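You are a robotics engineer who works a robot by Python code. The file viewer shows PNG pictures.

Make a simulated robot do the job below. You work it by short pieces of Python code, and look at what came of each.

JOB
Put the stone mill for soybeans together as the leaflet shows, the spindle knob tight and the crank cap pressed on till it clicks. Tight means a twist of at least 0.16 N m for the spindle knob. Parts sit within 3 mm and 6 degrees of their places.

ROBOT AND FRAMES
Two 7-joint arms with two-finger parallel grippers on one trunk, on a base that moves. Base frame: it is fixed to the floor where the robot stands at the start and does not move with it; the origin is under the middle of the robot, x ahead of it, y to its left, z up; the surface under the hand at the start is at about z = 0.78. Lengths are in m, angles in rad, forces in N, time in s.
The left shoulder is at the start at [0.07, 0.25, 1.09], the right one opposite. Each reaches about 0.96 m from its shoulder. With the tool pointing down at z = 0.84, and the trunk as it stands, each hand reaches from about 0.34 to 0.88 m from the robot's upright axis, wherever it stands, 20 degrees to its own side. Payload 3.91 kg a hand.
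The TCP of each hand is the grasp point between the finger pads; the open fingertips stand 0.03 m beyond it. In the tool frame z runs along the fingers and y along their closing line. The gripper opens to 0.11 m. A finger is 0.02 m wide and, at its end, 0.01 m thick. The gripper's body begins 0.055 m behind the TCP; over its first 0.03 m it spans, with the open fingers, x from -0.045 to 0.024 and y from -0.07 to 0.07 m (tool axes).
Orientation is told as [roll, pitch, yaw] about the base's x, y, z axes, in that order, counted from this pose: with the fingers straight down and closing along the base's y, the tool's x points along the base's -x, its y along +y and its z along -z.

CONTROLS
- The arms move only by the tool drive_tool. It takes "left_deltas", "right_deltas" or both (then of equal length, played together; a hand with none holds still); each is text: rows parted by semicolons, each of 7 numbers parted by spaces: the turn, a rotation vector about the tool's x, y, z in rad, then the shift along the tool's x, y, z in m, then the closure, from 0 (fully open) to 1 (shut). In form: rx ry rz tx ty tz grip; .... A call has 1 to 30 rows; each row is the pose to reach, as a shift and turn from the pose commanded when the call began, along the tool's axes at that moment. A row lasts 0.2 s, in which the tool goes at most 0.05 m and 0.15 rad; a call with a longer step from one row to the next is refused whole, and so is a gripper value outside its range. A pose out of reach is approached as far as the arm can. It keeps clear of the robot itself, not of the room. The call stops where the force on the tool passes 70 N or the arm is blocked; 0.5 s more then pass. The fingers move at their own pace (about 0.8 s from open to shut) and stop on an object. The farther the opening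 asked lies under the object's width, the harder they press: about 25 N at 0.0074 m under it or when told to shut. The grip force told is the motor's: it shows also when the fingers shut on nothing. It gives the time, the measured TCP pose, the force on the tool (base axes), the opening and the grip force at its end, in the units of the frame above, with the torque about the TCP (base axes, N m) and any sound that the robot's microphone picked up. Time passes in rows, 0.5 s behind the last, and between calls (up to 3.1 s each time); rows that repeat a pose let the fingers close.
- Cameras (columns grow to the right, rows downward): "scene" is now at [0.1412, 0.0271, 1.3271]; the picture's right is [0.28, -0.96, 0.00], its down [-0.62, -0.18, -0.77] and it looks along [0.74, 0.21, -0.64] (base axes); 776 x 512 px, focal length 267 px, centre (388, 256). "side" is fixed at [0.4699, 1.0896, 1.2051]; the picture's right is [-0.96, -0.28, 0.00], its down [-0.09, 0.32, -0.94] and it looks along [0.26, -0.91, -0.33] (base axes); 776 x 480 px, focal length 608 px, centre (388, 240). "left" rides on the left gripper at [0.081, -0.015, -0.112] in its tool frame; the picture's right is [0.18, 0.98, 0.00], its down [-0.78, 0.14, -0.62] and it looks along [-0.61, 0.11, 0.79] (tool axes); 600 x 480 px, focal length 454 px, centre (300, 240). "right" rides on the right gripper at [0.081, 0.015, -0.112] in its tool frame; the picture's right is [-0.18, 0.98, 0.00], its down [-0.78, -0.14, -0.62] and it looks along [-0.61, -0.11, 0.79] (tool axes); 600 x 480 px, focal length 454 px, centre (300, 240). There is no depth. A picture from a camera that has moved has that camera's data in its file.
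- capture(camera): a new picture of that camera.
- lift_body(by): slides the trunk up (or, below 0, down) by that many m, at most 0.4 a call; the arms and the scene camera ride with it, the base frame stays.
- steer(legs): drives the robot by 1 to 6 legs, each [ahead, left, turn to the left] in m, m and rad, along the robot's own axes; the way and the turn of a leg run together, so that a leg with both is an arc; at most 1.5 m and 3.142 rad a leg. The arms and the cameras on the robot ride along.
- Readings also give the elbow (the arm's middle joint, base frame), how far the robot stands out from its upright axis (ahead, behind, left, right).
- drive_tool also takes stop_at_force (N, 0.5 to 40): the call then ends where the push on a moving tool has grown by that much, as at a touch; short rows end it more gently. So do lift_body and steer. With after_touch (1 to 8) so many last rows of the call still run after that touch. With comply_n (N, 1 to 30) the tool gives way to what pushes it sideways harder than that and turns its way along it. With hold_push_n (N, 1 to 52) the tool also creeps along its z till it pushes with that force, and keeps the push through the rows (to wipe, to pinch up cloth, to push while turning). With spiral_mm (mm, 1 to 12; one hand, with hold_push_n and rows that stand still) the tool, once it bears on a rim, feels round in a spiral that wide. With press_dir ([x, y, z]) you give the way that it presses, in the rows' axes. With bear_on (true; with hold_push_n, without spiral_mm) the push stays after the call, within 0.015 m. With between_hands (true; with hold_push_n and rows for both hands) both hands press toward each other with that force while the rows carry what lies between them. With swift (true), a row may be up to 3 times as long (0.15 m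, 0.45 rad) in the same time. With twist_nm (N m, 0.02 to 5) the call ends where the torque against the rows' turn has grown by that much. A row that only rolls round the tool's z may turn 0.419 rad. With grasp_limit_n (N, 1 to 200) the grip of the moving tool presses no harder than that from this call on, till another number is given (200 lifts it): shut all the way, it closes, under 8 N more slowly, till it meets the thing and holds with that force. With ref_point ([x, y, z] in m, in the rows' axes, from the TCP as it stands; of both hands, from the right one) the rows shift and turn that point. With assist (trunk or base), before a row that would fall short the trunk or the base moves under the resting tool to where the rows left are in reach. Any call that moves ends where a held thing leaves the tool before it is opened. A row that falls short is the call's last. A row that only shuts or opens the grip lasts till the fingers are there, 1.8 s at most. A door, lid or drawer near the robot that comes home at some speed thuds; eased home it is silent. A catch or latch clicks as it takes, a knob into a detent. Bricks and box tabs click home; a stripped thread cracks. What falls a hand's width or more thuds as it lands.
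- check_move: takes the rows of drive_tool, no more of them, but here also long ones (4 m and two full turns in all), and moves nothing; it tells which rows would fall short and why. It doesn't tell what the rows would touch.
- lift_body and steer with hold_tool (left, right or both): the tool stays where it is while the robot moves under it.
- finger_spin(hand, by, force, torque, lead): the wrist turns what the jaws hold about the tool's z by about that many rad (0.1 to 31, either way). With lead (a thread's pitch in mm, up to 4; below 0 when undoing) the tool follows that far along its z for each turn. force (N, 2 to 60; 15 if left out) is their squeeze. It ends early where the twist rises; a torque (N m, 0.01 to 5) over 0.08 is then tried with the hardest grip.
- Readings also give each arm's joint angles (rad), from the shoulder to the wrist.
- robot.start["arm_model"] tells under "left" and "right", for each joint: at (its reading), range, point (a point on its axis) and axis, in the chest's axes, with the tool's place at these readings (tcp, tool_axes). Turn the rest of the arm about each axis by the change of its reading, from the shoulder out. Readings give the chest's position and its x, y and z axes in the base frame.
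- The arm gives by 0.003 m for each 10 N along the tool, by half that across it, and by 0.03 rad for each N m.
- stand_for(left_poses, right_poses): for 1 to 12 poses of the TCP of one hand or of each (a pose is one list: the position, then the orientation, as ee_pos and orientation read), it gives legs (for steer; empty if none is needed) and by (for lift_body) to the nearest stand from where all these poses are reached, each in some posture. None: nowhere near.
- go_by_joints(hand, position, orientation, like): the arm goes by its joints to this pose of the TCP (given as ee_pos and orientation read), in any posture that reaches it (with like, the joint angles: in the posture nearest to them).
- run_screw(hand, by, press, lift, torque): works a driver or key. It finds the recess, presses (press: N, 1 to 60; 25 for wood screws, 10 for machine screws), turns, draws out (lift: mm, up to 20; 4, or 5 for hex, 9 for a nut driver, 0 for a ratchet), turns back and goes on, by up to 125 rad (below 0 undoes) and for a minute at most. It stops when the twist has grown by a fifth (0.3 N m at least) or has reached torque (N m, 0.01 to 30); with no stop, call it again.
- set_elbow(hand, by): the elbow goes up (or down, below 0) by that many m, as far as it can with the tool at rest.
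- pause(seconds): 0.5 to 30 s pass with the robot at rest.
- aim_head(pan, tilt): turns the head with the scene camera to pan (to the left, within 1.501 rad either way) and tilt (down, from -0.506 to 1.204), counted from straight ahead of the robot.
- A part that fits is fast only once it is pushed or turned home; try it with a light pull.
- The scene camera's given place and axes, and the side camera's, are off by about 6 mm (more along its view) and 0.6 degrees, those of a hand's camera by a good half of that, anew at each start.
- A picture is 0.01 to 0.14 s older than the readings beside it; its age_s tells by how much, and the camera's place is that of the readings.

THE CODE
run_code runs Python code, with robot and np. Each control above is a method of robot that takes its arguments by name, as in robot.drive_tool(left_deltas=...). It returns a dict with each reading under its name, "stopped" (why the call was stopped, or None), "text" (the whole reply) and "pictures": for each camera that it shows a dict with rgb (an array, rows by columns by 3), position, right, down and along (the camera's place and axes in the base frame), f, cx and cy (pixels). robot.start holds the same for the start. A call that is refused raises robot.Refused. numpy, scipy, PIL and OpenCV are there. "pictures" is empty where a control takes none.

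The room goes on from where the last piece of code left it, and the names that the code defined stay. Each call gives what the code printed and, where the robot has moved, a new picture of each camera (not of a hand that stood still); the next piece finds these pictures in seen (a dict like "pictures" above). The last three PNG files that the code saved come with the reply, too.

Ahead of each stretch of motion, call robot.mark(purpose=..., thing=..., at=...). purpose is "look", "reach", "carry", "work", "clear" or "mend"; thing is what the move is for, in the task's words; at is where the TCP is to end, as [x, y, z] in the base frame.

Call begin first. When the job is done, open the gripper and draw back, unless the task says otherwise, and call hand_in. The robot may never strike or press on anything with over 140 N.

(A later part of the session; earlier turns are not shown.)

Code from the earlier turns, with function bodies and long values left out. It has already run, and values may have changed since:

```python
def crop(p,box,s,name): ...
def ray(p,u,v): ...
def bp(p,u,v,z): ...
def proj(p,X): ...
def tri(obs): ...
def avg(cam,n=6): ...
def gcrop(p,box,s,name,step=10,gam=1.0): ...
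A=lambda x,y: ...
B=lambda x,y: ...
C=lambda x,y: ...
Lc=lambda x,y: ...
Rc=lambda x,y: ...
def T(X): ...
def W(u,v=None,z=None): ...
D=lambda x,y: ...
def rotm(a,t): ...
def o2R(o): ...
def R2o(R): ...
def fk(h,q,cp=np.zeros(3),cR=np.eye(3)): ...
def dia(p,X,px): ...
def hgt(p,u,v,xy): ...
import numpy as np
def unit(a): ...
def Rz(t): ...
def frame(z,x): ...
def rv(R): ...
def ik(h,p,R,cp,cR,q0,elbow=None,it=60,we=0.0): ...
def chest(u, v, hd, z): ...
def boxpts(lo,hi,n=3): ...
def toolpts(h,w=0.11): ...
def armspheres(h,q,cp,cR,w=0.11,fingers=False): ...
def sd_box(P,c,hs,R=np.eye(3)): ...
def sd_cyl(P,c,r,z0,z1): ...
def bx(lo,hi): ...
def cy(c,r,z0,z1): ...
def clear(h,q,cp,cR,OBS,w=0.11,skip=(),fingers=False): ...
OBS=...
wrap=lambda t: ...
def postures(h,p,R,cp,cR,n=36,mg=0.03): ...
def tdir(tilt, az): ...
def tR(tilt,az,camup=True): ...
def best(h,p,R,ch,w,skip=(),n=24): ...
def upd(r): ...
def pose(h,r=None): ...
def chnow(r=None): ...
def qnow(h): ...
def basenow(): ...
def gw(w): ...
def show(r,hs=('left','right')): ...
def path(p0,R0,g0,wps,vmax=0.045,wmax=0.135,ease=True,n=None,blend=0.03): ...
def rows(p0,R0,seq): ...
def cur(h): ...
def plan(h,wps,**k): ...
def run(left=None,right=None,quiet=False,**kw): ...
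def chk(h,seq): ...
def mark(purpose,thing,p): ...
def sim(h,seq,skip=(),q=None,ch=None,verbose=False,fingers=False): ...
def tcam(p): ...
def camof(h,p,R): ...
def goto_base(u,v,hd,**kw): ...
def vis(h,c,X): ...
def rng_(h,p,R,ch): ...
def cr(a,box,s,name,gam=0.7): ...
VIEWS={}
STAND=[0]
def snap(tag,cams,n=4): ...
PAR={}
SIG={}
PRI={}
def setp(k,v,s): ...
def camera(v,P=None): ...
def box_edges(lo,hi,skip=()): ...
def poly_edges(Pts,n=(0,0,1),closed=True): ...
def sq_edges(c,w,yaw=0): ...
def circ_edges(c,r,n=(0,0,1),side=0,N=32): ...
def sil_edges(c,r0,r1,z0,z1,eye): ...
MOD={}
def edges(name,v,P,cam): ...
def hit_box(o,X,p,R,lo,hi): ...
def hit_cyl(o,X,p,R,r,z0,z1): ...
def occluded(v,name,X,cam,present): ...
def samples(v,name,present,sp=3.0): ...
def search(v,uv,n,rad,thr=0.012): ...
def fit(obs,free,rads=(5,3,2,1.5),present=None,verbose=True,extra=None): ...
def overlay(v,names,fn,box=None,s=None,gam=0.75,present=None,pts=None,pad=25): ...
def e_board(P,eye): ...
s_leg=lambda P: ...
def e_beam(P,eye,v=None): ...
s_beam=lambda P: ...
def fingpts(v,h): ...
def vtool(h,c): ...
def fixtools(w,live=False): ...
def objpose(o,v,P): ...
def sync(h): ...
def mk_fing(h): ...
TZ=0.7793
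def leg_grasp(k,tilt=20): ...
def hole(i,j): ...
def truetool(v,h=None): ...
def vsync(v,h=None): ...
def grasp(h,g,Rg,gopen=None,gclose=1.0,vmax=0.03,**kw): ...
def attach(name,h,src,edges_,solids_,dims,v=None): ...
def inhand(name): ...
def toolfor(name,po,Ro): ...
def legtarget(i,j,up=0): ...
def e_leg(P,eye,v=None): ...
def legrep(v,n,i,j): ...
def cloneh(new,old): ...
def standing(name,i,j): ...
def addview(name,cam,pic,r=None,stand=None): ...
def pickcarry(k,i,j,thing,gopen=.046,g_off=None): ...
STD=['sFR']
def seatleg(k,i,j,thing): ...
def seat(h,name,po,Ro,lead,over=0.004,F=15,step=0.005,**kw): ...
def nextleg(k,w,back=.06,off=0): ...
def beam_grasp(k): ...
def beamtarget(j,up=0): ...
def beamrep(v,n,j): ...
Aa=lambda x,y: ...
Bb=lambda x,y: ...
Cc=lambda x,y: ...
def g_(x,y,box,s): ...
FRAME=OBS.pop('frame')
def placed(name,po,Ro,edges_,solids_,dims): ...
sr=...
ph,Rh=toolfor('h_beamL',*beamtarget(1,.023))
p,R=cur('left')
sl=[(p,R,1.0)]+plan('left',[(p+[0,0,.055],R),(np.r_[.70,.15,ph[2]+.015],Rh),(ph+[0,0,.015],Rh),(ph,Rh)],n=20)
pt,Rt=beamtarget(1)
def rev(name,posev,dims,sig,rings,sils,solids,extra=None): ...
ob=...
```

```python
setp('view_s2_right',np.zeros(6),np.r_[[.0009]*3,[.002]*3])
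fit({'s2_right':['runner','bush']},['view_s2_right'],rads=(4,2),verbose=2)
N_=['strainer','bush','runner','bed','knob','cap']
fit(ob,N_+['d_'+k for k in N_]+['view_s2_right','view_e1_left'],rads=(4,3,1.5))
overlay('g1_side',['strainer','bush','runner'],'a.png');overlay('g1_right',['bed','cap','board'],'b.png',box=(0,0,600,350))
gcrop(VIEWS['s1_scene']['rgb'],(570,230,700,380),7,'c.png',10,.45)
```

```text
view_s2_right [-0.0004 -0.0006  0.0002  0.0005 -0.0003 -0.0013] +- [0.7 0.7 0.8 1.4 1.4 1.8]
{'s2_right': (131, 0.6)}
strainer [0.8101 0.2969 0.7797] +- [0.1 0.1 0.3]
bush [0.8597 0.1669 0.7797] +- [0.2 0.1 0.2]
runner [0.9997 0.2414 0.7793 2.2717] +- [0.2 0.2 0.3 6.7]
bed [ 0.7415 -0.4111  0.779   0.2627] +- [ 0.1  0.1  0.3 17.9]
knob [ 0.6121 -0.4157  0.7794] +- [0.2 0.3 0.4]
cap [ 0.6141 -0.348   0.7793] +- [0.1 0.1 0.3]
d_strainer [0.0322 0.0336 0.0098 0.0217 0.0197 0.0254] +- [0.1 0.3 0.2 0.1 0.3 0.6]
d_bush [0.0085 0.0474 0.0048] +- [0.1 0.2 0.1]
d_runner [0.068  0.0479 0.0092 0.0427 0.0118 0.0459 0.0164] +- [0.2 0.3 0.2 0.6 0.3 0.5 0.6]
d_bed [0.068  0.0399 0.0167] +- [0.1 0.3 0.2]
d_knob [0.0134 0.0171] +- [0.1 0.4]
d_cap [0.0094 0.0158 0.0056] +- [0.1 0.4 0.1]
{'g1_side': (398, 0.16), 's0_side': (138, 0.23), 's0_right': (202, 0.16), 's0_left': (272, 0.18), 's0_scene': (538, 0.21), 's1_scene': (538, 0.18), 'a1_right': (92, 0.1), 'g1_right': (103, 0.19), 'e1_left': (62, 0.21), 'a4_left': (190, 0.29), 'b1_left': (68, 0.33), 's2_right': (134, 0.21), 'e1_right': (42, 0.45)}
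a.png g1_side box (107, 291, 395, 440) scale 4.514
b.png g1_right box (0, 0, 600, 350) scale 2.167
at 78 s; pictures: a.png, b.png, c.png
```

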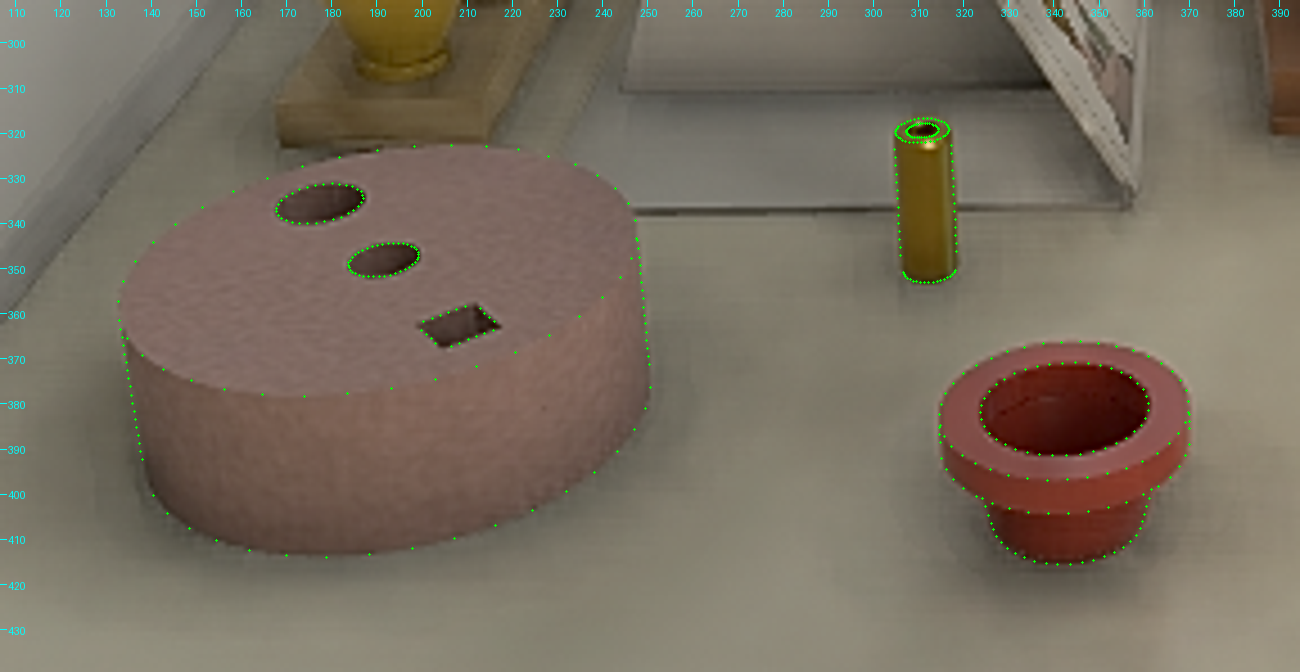

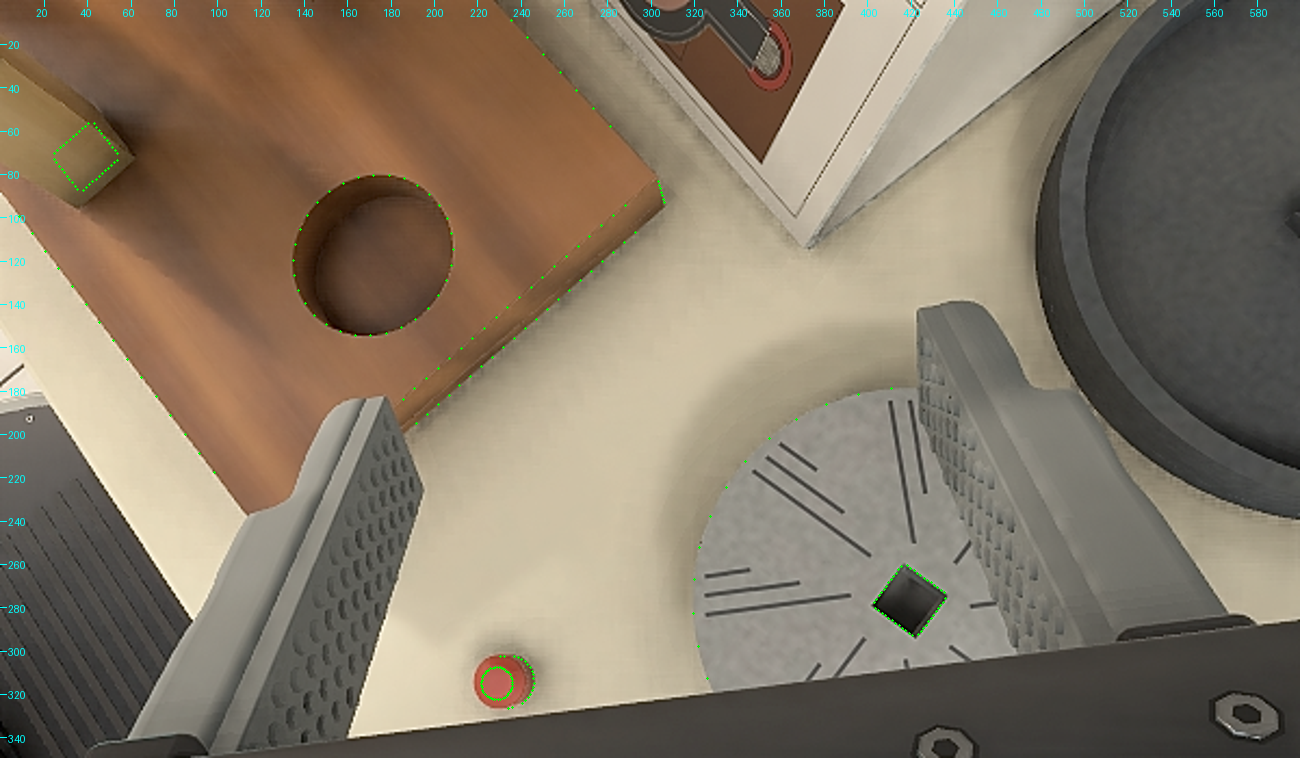

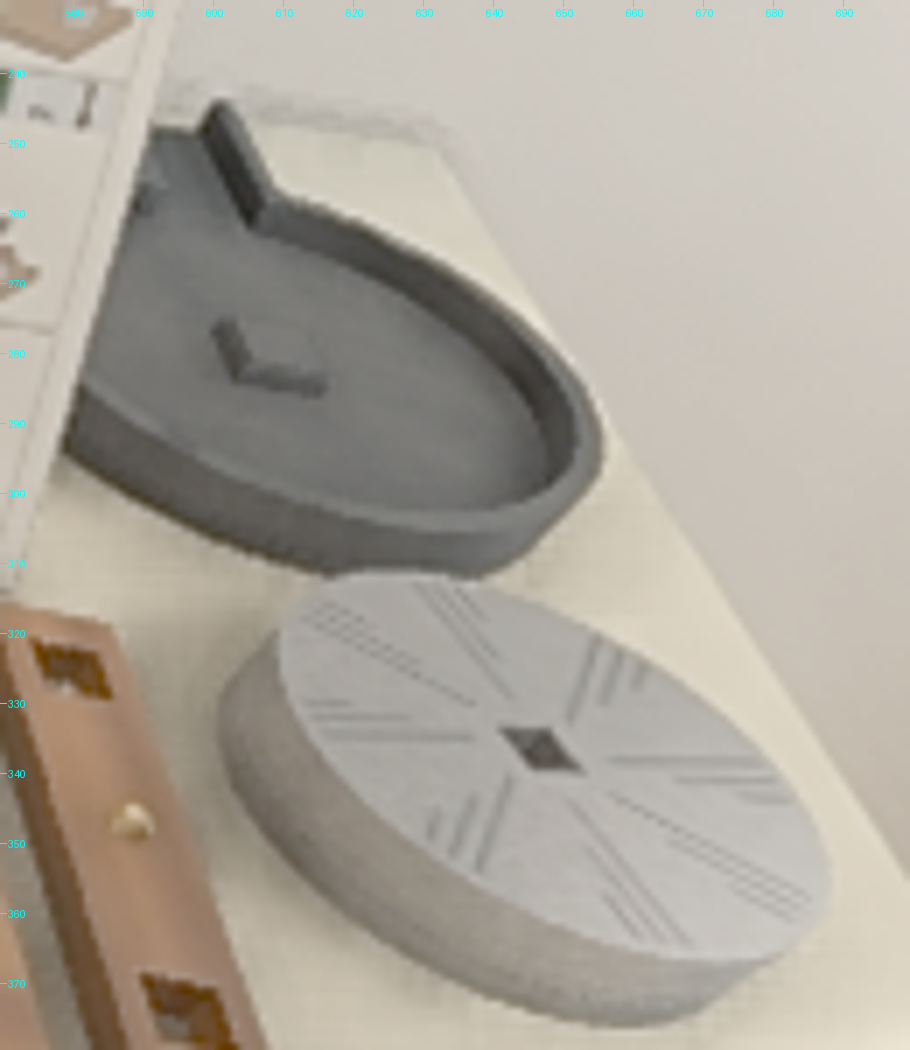

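```python
placed('pbL',*beamtarget(1),e_beam,s_beam,['d_beam']);STD.append('pbL');OBS['frame']=FRAME
OBS['strainer']=cy((.810,.297),.033,.78,.813);OBS['bush']=cy((.86,.167),.009,.78,.828);OBS['runner']=cy((1.0,.2414),.068,.78,.828);OBS['bed']=cy((.7415,-.411),.068,.78,.82)
p,R=cur('left');Rs=tR(0,0,False);pw=np.array([.81-.138,.297+.08,.91])
sl=[(p,R,gw(.056))]+path(p,R,gw(.056),[(p+[0,.005,.055],R),(p+[.005,.15,.06],Rs,gw(.07)),(pw,Rs,gw(.085))])
sim('left',sl,fingers=True,skip=('frame',))
mark('reach','strainer',[.81,.297,.91])
r=run(left=sl)
mark('reach','cup',[.84,-.45,1.0])
r=goto_base(.26,-.08,0);show(r);STAND[0]=2;setp('stand_2',[0,0,0],[.003,.003,.005])
snap('h1',['left','right','scene','side'],4)
overlay('h1_scene',['board','bed','strainer','runner','cap']+STD,'a.png');overlay('h1_left',['strainer','bush','runner'],'b.png',box=(0,0,600,350))
```

```text
sim left rows 13 worst (0.0265, 'sNL', 'fing', 0) ikerr 0.0000 q [ 1.52  1.14 -1.48  1.84  1.56 -1.62  0.7 ]
t 81.5 stopped: None
  left p [0.6707 0.3781 0.9101] z [-0.004  0.004 -1.   ] x [-1.    -0.011  0.004] F [-0.4 -0.1  0. ] Tq [-0.    0.03 -0.04] w 0.085 ff 0.1 q [ 1.51  1.15 -1.47  1.86  1.56 -1.63  0.72]
  | left joints allow a turn about the tool's z of: [3.665, -2.269]
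base [ 0.2594 -0.0826  0.0009]
t 83.5 stopped: None
  left p [0.8047 0.3023 0.9103] z [-0.005  0.004 -1.   ] x [-1.    -0.017  0.005] F [-0.2  0.5 -0.5] Tq [-0.02 -0.06 -0.01] w 0.085 ff 0.1 q [ 1.51  1.15 -1.47  1.86  1.56 -1.63  0.72]
  right p [ 0.841  -0.4444  0.9998] z [ 0.347  0.615 -0.708] x [0.352 0.614 0.706] F [0.4 0.6 0.3] Tq [-0.01 -0.01  0.  ] w 0.0843 ff 0.1 q [ 1.47  1.34 -1.33  1.83 -1.11  1.06 -0.65]
a.png h1_scene box (268, 206, 703, 499) scale 2.989
b.png h1_left box (0, 0, 600, 350) scale 2.167
at 83 s; pictures: scene, right, left, side, a.png, b.png
```

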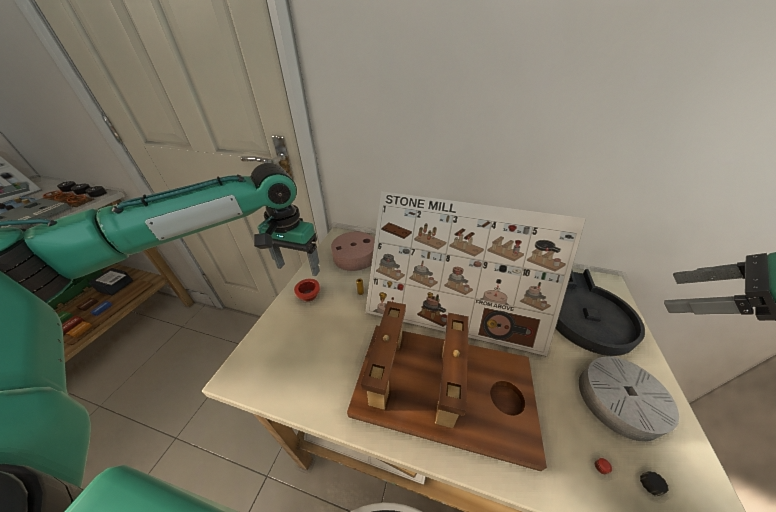

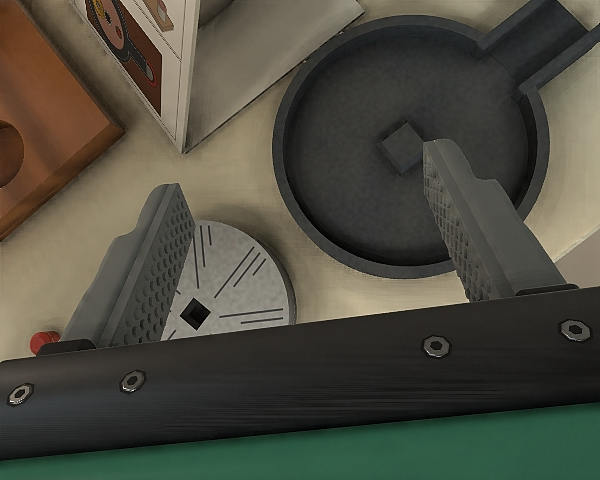

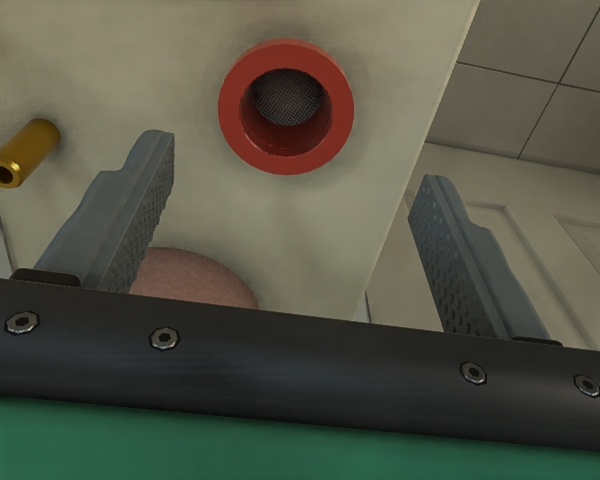

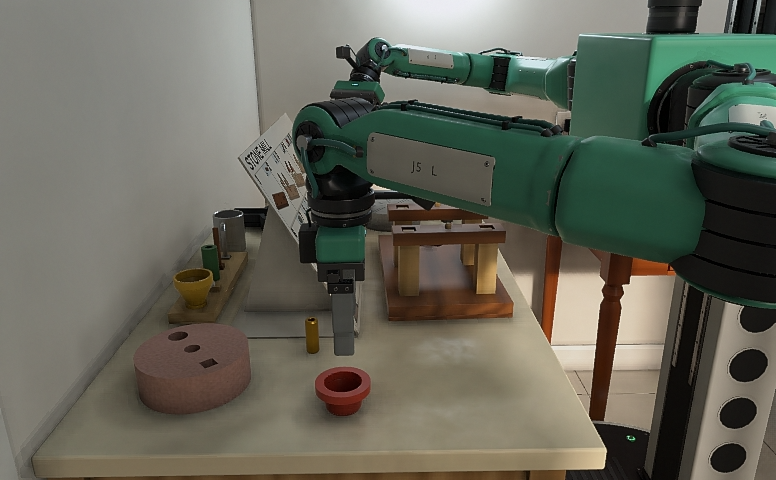

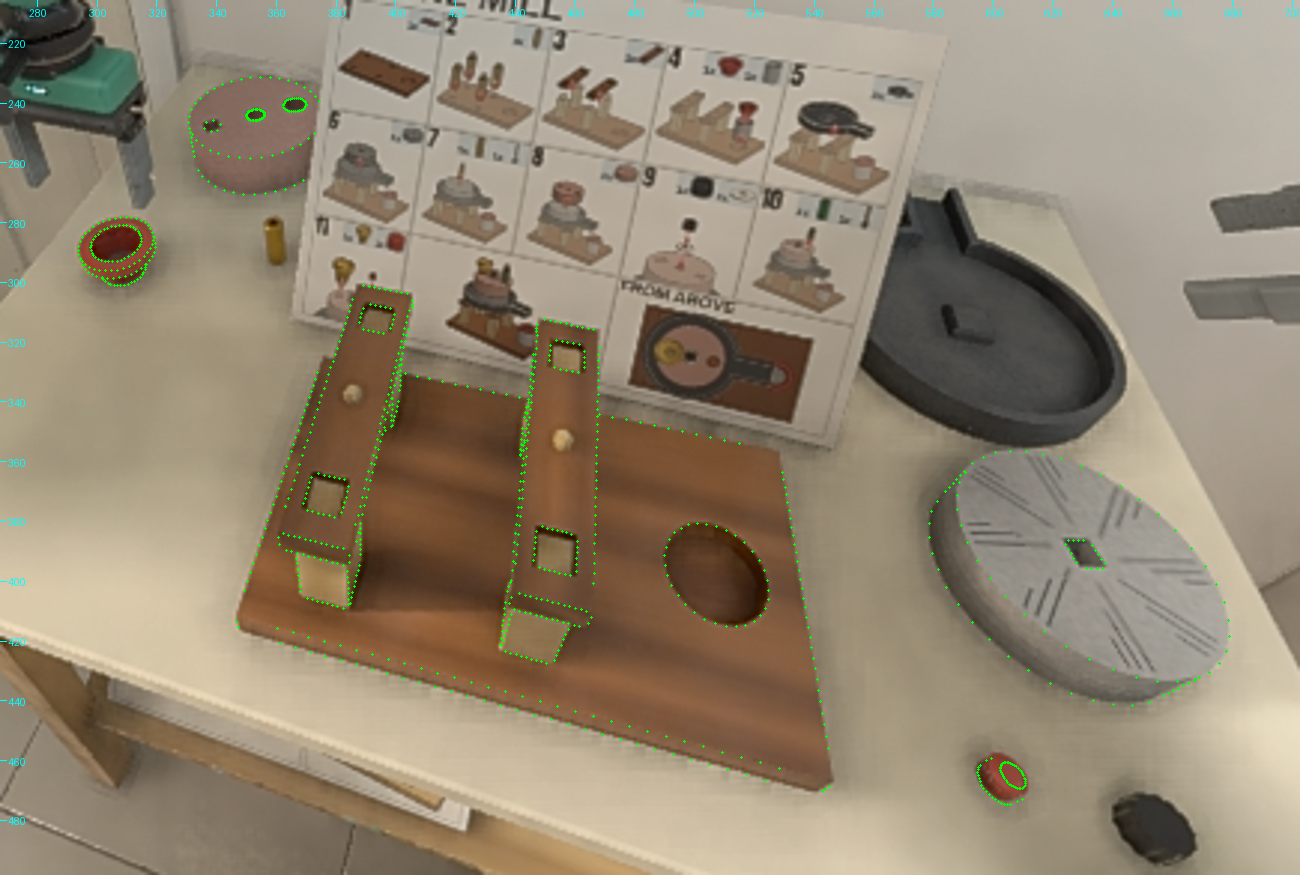

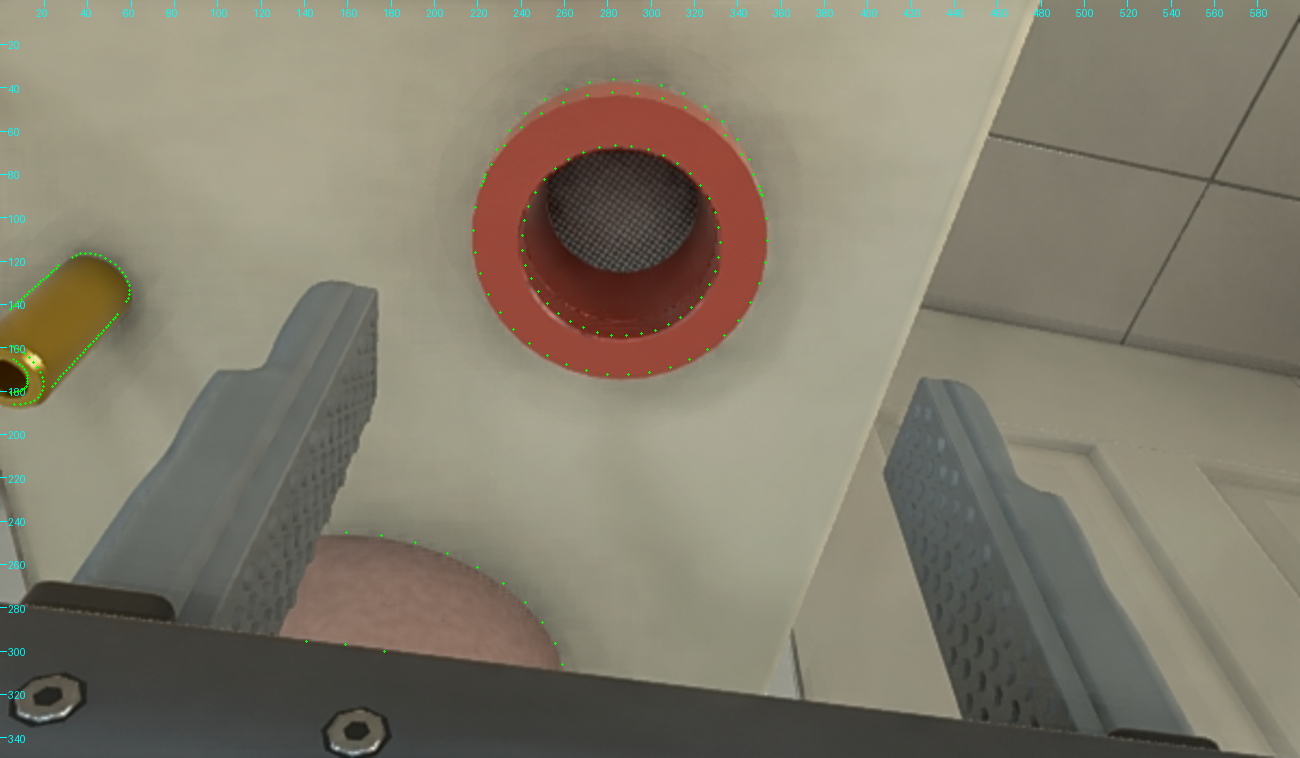

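```python
fit({'h1_scene':['board','bed','strainer','runner','cap','knob']+STD,'h1_right':['board','bed','cap'],'h1_left':['strainer','bush','runner']},['view_h1_scene','view_h1_right','view_h1_left','pbL'],rads=(4,2,1.5),verbose=2);print(beamtarget(1)[0])
cR_=camera('h1_right')
print([bp(cR_,*uv,.81) for uv in [(273,140),(400,15),(549,150),(430,278),(543,0),(476,45),(518,93),(590,32),(600,40)]])
print([bp(cR_,*uv,.798) for uv in [(381,143),(406,124),(427,146),(401,170)]])
# basin: x along the spout
setp('d_basin',[.1,.03,.008,.012,.03,.007,.025,.165,.006],.003)
def e_basin(P,eye,v=None):
    R_,H,t,fl,bw,bh,sw,sl_,st=P['d_basin'];E=[]
    keep=lambda L,r_:[e for i,e in enumerate(L) if 4<i<len(L)-5]
    E+=keep(circ_edges([0,0,H],R_,(0,0,1),1,N=96),R_)+keep(circ_edges([0,0,H],R_-t,(0,0,1),0,N=96),R_)+keep(circ_edges([0,0,0],R_,(0,0,-1),1,N=96),R_)
    E+=keep([(a,b,c*0-unit(a*[1,1,0]),c*0-unit(a*[1,1,0])) for a,b,c,d in circ_edges([0,0,fl],R_-t,(0,0,1),0,N=96)],R_)
    E+=box_edges([-bw/2,-bw/2,fl],[bw/2,bw/2,fl+bh])
    for s in(-1,1):
        y=sorted([s*sw,s*(sw-st)]);E+=box_edges([R_+.003,y[0],fl],[sl_,y[1],H],skip=[(0,0),(2,0)])
    E+=poly_edges([[sl_,-sw+st,fl],[sl_,sw-st,fl]],closed=False)
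    return E
setp('basin',[.945,-.412,TZ,0.1],[.01,.01,.0005,.2])
MOD['basin']=dict(pose='basin',dims=['d_basin'],edges=e_basin,solids=lambda P:[('c',P['d_basin'][0],0,P['d_basin'][3]),('b',[-.015,-.015,0],[.015,.015,.019])])
overlay('h1_right',['basin'],'a.png',box=(250,0,600,300),gam=.45)
```

```text
view_h1_scene [ 0.0002 -0.0004 -0.0004 -0.0008  0.      0.0007] +- [0.5 0.5 0.3 0.9 0.7 0.6]
view_h1_right [ 0.0011  0.0009  0.0007 -0.0016  0.0025 -0.0006] +- [0.5 0.5 0.5 1.4 1.4 0.9]
view_h1_left [ 0.0004 -0.0007  0.0001  0.0005 -0.0014  0.0014] +- [0.4 0.4 0.3 1.5 1.4 0.9]
pbL [ 0.6612  0.0323  0.912   0.0505  0.0046 -0.0007] +- [0.5 0.3 0.9 4.9 9.5 7.3]
{'h1_scene': (939, 0.18), 'h1_right': (162, 0.14), 'h1_left': (192, 0.27)}
[0.6611 0.0325 0.9119]
[array([ 0.8629, -0.3408,  0.81  ]), array([ 0.9957, -0.3248,  0.81  ]), array([ 1.0092, -0.4711,  0.81  ]), array([ 0.8893, -0.4915,  0.81  ]), array([ 1.0786, -0.3835,  0.81  ]), array([ 1.0217, -0.3794,  0.81  ]), array([ 1.0203, -0.4262,  0.81  ]), array([ 1.0861, -0.423 ,  0.81  ]), array([ 1.0871, -0.4318,  0.81  ])]
[array([ 0.9264, -0.391 ,  0.798 ]), array([ 0.9499, -0.3912,  0.798 ]), array([ 0.9511, -0.4144,  0.798 ]), array([ 0.9248, -0.4168,  0.798 ])]
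a.png h1_right box (250, 0, 600, 300) scale 3.333
at 83 s; pictures: a.png
```

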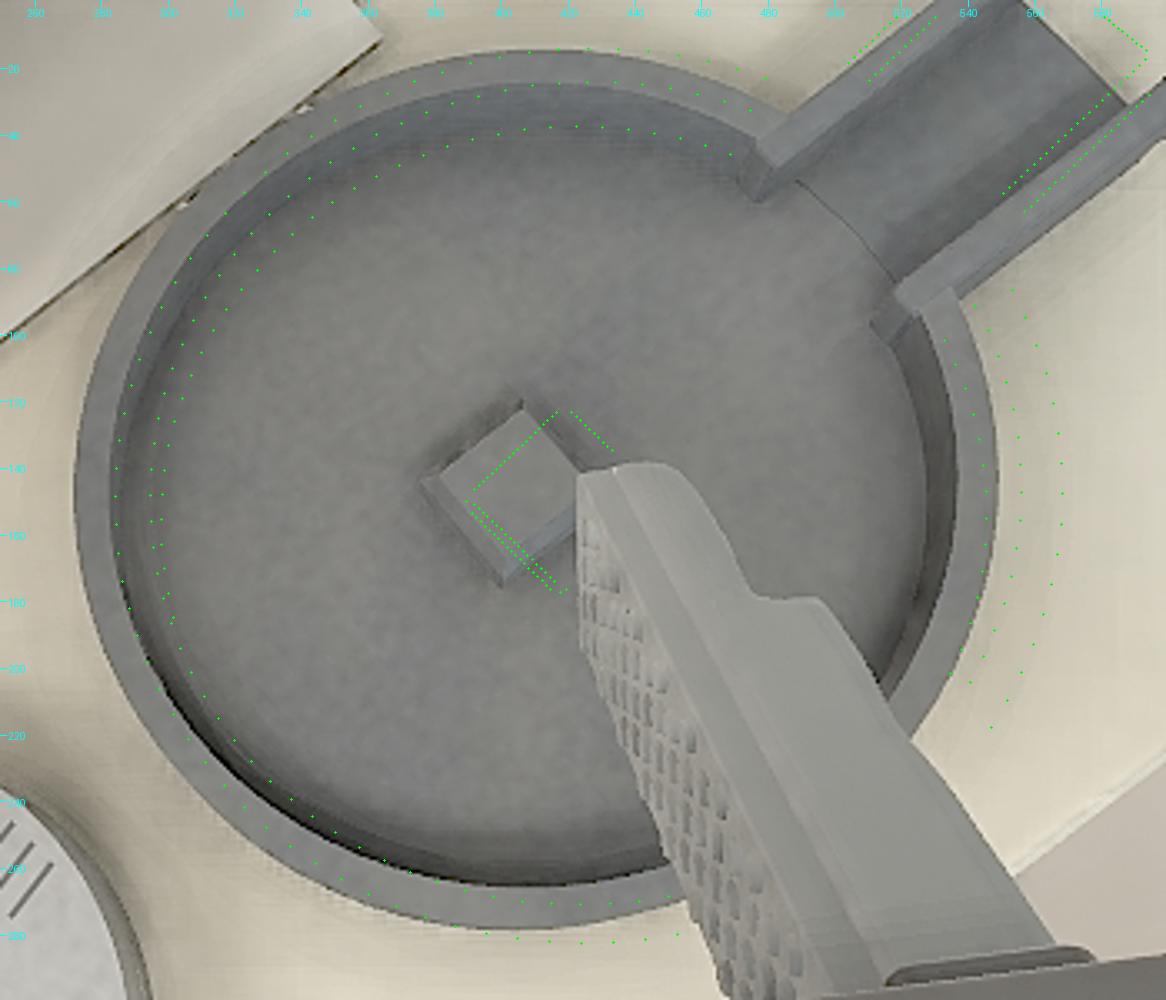

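```python
setp('d_basin',[.099,.032,.008,.014,.031,.008,.028,.16,.008,.024],.002)
def e_basin(P,eye,v=None):
    R_,H,t,fl,bw,bh,sw,sl_,st,tw=P['d_basin'];E=[]
    keep=lambda L:[e for i,e in enumerate(L) if 5<i<len(L)-6]
    E+=keep(circ_edges([0,0,H],R_,(0,0,1),1,N=96))+keep(circ_edges([0,0,H],R_-t,(0,0,1),0,N=96))+keep(circ_edges([0,0,0],R_,(0,0,-1),1,N=96))
    E+=keep([(a,b,-unit(a*[1,1,0]),-unit(a*[1,1,0])) for a,b,c,d in circ_edges([0,0,fl],R_-t,(0,0,1),0,N=96)])
    E+=sq_edges([0,0,fl+bh],tw)
    for s in(-1,1):
        y=sorted([s*sw,s*(sw-st)]);E+=box_edges([R_+.003,y[0],fl],[sl_,y[1],H],skip=[(0,0),(2,0)])
    E+=poly_edges([[sl_,-sw+st,fl],[sl_,sw-st,fl]],closed=False)
    return E
MOD['basin']['edges']=e_basin;setp('basin',[.9375,-.4035,TZ,0.0],[.01,.01,.0005,.2])
fit({'h1_right':['basin'],'g1_right':['basin'],'h1_scene':['basin'],'s1_scene':['basin'],'s0_right':['basin']},['basin','d_basin'],rads=(4,3,1.5),present=['basin','bed'])
overlay('h1_right',['basin'],'a.png',box=(250,0,600,300),gam=.45);overlay('h1_scene',['basin'],'b.png',gam=.45)
rev('mug',[1.064,-.24,TZ],[.03,.075,.027],.003,lambda d:[(d[0],d[1],1,1),(d[2],d[1],1,0),(d[0]-.0005,0,-1,1)],lambda d:[(d[0],d[0],0.003,d[1])],lambda d:[('c',d[0],0,d[1])])
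overlay('h1_side',['mug'],'c.png')
```

```text
basin [ 0.9371 -0.404   0.7795  0.0021] +- [0.1 0.1 0.3 1.2]
d_basin [0.0982 0.0312 0.0081 0.0141 0.031  0.0107 0.0291 0.1608 0.0108 0.0244] +- [0.1 0.3 0.1 0.5 2.  0.8 0.2 0.3 0.2 0.4]
{'h1_right': (288, 0.1), 'g1_right': (84, 0.26), 'h1_scene': (169, 0.18), 's1_scene': (164, 0.2), 's0_right': (78, 0.07)}
a.png h1_right box (250, 0, 600, 300) scale 3.333
b.png h1_scene box (538, 243, 669, 380) scale 7.299
c.png h1_side box (187, 183, 271, 279) scale 8.000
at 83 s; pictures: a.png, b.png, c.png
```

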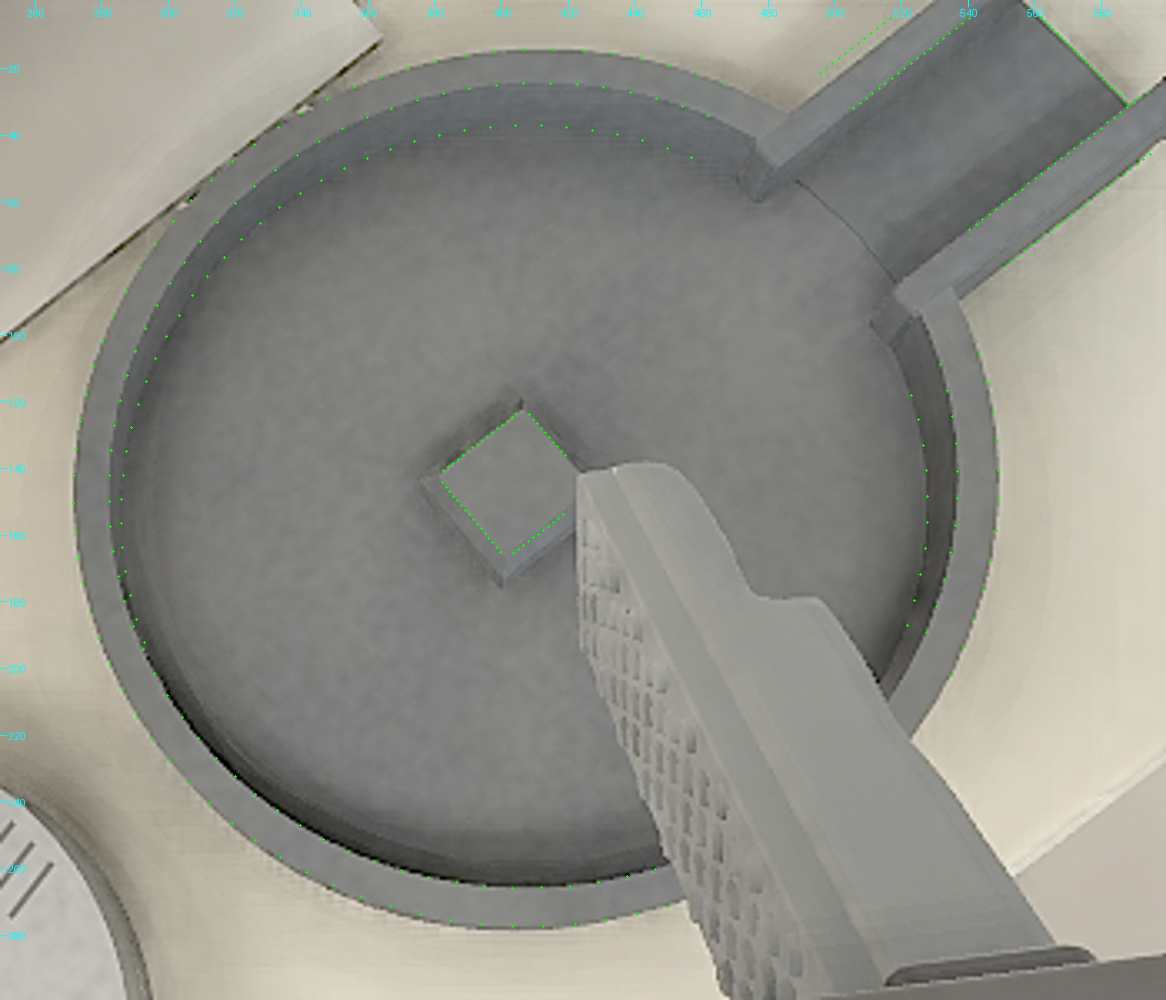

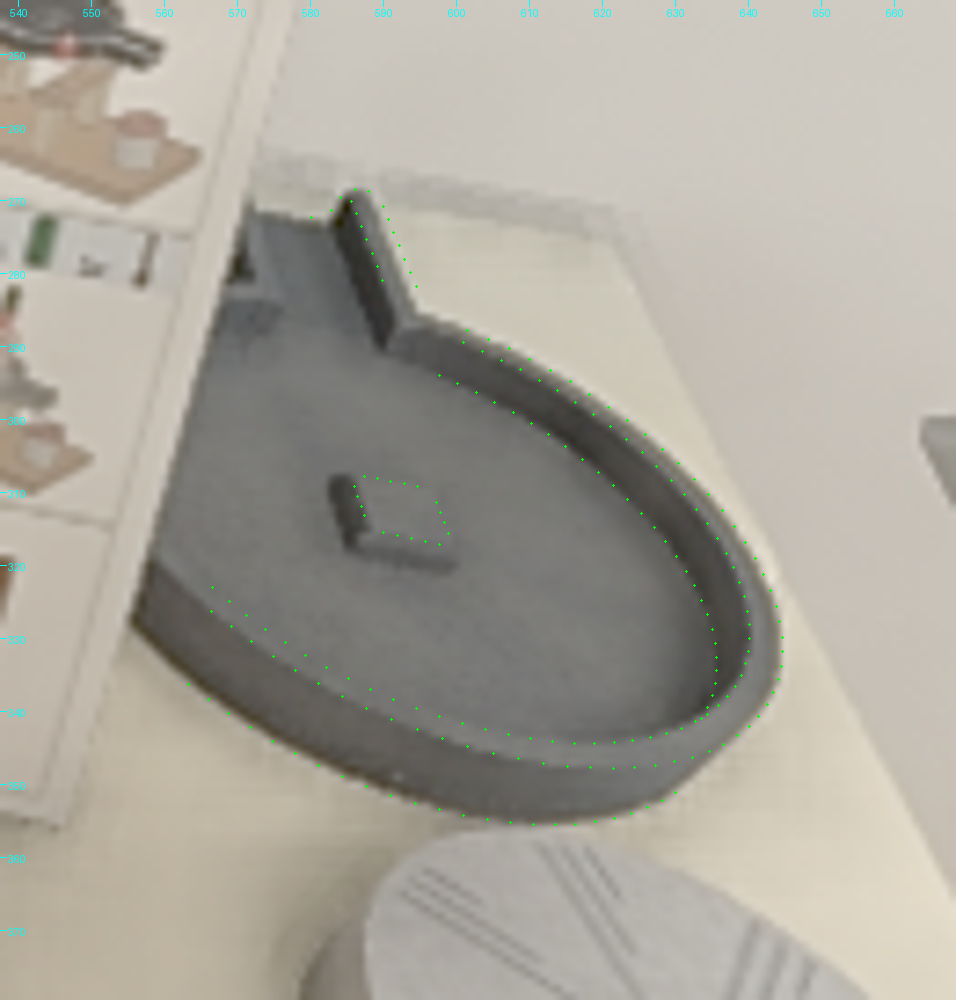

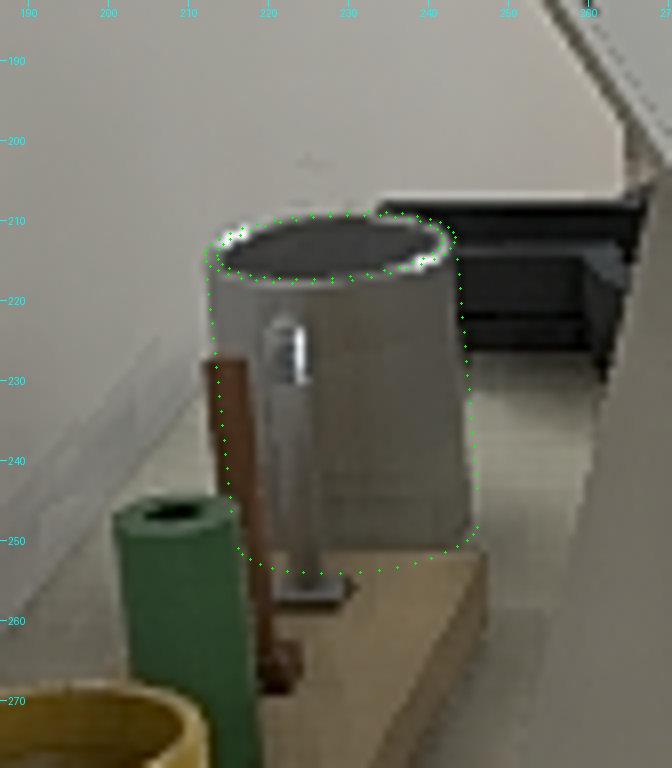

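```python
OBS['basin']=lambda P:np.minimum(sd_cyl(P,(.937,-.404),.098,.78,.811),sd_box(P,[1.06,-.404,.796],[.04,.025,.016]))
OBS['mug']=lambda P:np.minimum(sd_cyl(P,(1.064,-.24),.031,.78,.856),sd_cyl(P,(1.07,-.28),.031,.78,.85))
vsync('h1_right');vsync('h1_left')
Rm=tR(45,62,True);pw=np.array([1.025,-.345,.915])
sr=plan('right',[(np.array([.96,-.42,.96]),Rm),(pw,Rm)],vmax=.04)
sim('right',sr,fingers=True,verbose=True);chk('right',sr)
gS=np.r_[PAR['strainer'][:2],TZ+.0335-.0105+.03];Rs=tR(0,0,False)
sl=plan('left',[(gS,Rs)],vmax=.03);sl+=[sl[-1]]+[(gS,Rs,gw(.058))]*3
print(len(sl),len(sr))
mark('reach','cup',pw)
r=run(left=sl,right=sr)
snap('i1',['left','right','side'],4)
attach('h_str','left','strainer',MOD['strainer']['edges'],MOD['strainer']['solids'],['d_strainer'])
overlay('i1_right',['mug','basin'],'a.png',box=(0,0,600,350))
```

```text
0 [ 0.8528 -0.4433  0.9958] [ 1.47  1.3  -1.34  1.79 -1.12  1.06 -0.66] 0.0 (0.1256, 'leaf', 'fing')
1 [ 0.8783 -0.4377  0.9873] [ 1.46  1.24 -1.35  1.71 -1.12  1.05 -0.69] 0.0 (0.1075, 'leaf', 'fing')
2 [ 0.9147 -0.4298  0.9751] [ 1.45  1.15 -1.35  1.6  -1.13  1.05 -0.73] 0.0 (0.0887, 'leaf', 'fing')
3 [ 0.9496 -0.4198  0.9625] [ 1.44  1.05 -1.36  1.48 -1.13  1.05 -0.78] 0.0 (0.0801, 'leaf', 'fing')
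4 [ 0.9776 -0.3997  0.9478] [ 1.43  0.97 -1.37  1.4  -1.14  1.04 -0.79] 0.0 (0.0763, 'leaf', 'fing')
5 [ 1.0009 -0.3728  0.9317] [ 1.42  0.88 -1.38  1.33 -1.16  1.01 -0.79] 0.0 (0.072, 'leaf', 'fing')
6 [ 1.0173 -0.3539  0.9203] [ 1.41  0.82 -1.39  1.28 -1.17  0.99 -0.79] 0.0 (0.0659, 'mug', 'fing')
7 [ 1.025 -0.345  0.915] [ 1.4   0.8  -1.39  1.25 -1.17  0.98 -0.8 ] 0.0002 (0.0553, 'mug', 'fing')
sim right rows 8 worst (0.0553, 'mug', 'fing', 7) ikerr 0.0002 q [ 1.4   0.8  -1.39  1.25 -1.17  0.98 -0.8 ]
check right : every row is in reach
9 8
t 86.1 stopped: None
  left p [0.8104 0.2983 0.8323] z [-0.    -0.002 -1.   ] x [-1.  0.  0.] F [ 0.8  0.1 -0.5] Tq [ 0.    0.04 -0.02] w 0.0641 ff 19.4 q [ 1.38  1.13 -1.5   1.83  1.46 -1.49  0.7 ]
  right p [ 1.0272 -0.3453  0.9128] z [ 0.333  0.623 -0.707] x [0.334 0.623 0.707] F [ 0.4  0.7 -0.4] Tq [ 0.01  0.01 -0.01] w 0.0843 ff 0.0 q [ 1.4   0.8  -1.38  1.26 -1.18  0.99 -0.79]
  | left joints allow a turn about the tool's z of: [3.665, -2.269]
  | right joints allow a turn about the tool's z of: [4.363, -2.269]
a.png i1_right box (0, 0, 600, 350) scale 2.167
at 86 s; pictures: scene, right, left, side, a.png
```

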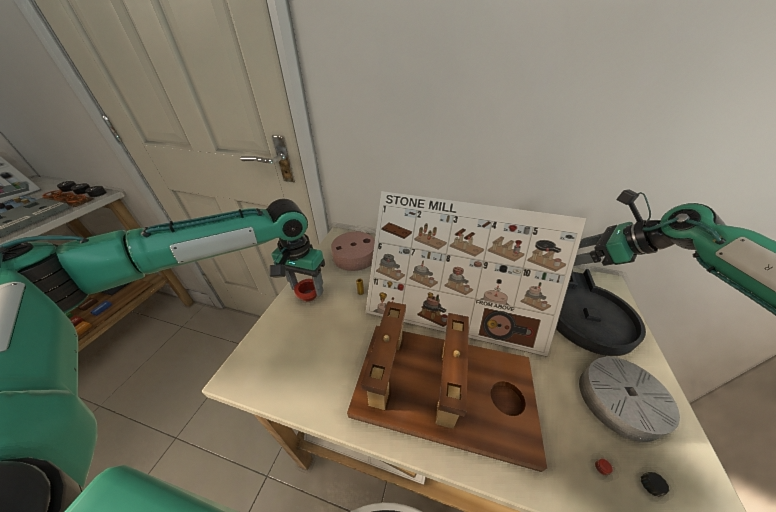

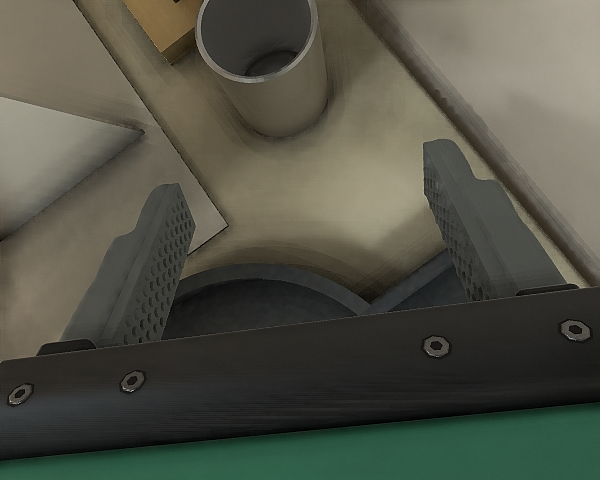

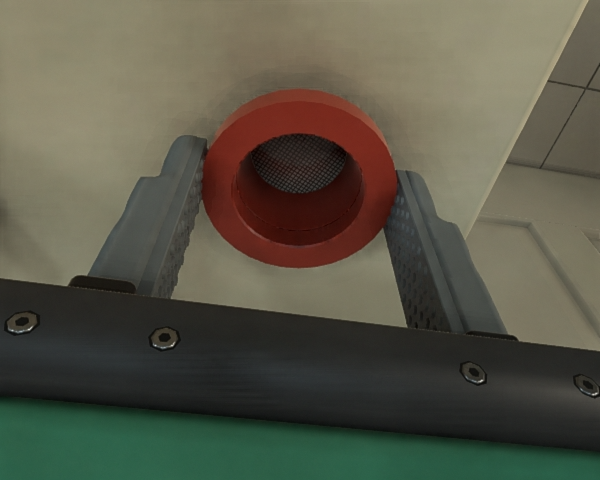

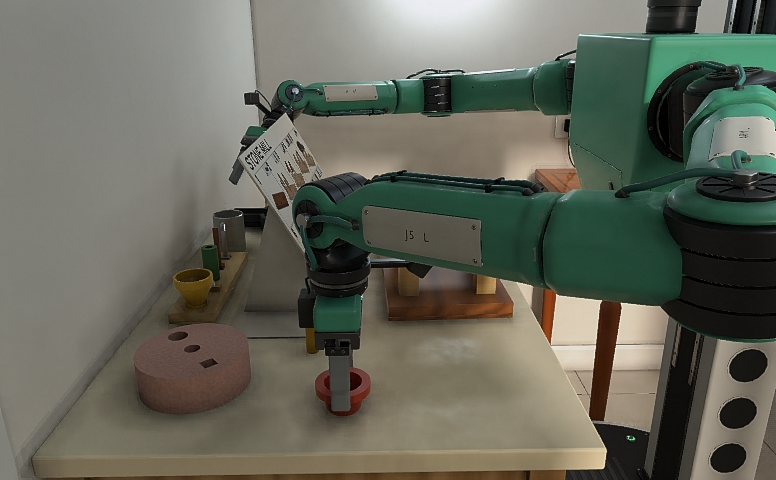

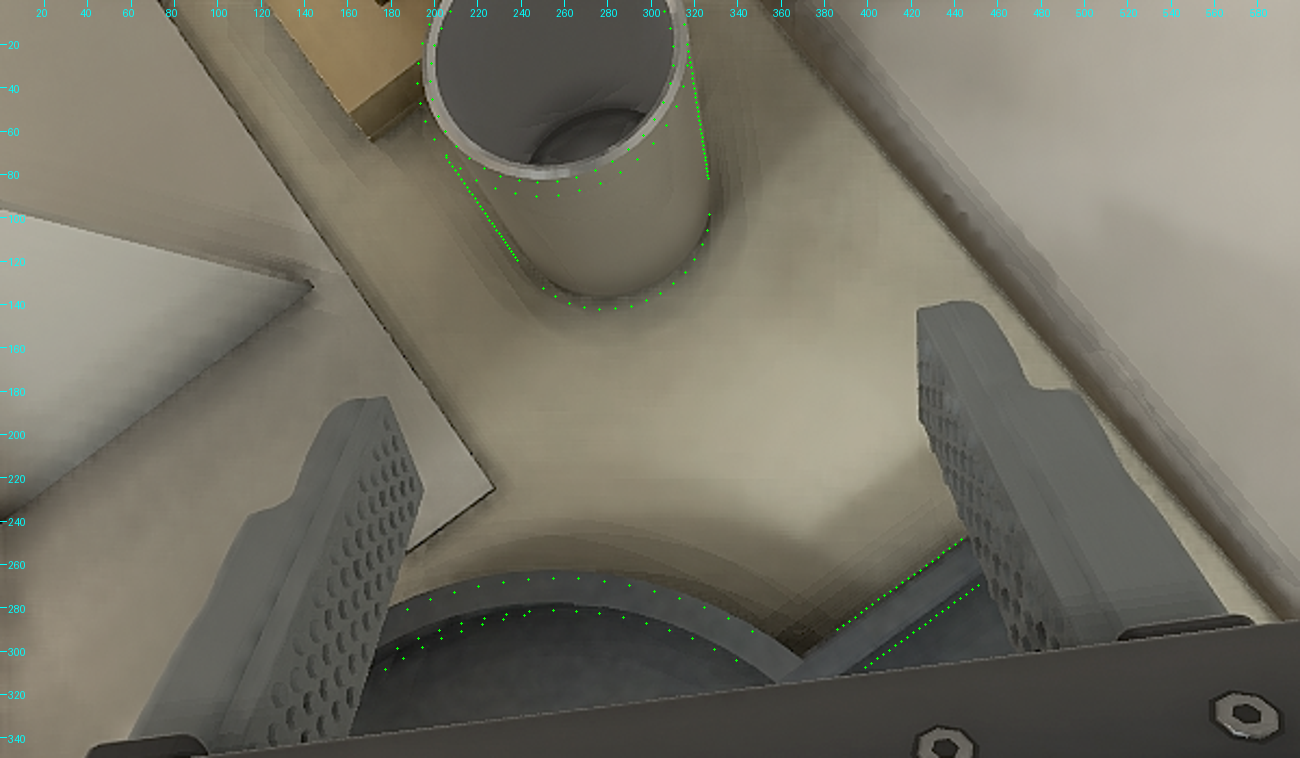

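```python
PAR['d_basin'][6]=PRI['d_basin'][6]=.025;PAR['d_basin'][8]=PRI['d_basin'][8]=.007
PAR['mug'][1]+=.003
fit({'h1_right':['basin'],'g1_right':['basin'],'h1_scene':['basin'],'s1_scene':['basin'],'s0_right':['basin'],'i1_right':['basin','mug'],'h1_side':['mug']},['basin','d_basin','mug','d_mug','view_i1_right'],rads=(5,3,1.5),present=['basin','bed','mug'],verbose=2)
overlay('i1_right',['mug','basin'],'a.png',box=(100,0,500,330));overlay('h1_right',['basin'],'b.png',box=(250,0,600,300),gam=.45)
c=camera('i1_right');print('edge',bp(c,420,75,TZ),bp(c,585,288,TZ),'wall foot',bp(c,432,70,TZ),'rack corner',bp(c,170,64,TZ),bp(c,160,51,.797),'gusset',bp(c,145,131,.782),'plate',bp(c,228,225,.781))
vsync('i1_right')
```

```text
basin [ 0.9371 -0.404   0.7795  0.0025] +- [0.1 0.1 0.3 1. ]
d_basin [0.0982 0.0313 0.0081 0.0141 0.031  0.0107 0.0261 0.1608 0.0077 0.0244] +- [0.1 0.3 0.1 0.5 2.  0.8 0.2 0.3 0.2 0.4]
mug [ 1.0654 -0.2401  0.7793] +- [0.3 0.5 0.4]
d_mug [0.0293 0.0754 0.0277] +- [0.2 0.5 0.2]
view_i1_right [ 0.0007  0.0014  0.0004 -0.0022  0.0006 -0.0011] +- [0.4 0.4 0.7 1.7 1.6 1.6]
{'h1_right': (295, 0.1), 'g1_right': (85, 0.26), 'h1_scene': (167, 0.17), 's1_scene': (164, 0.19), 's0_right': (78, 0.07), 'i1_right': (175, 0.14), 'h1_side': (118, 0.36)}
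a.png i1_right box (100, 0, 500, 330) scale 3.030
b.png h1_right box (250, 0, 600, 300) scale 3.333
edge [ 1.1387 -0.2848  0.7793] [ 1.1328 -0.4392  0.7793] wall foot [ 1.1462 -0.2867  0.7793] rack corner [ 1.0187 -0.1772  0.7793] [ 1.0191 -0.1785  0.797 ] gusset [ 0.9805 -0.2066  0.782 ] plate [ 0.99   -0.2898  0.781 ]
vsync right [ 1.6084 -0.8696 -2.0598] [-0.0005  0.0018  0.0006]
at 86 s; pictures: a.png, b.png
```

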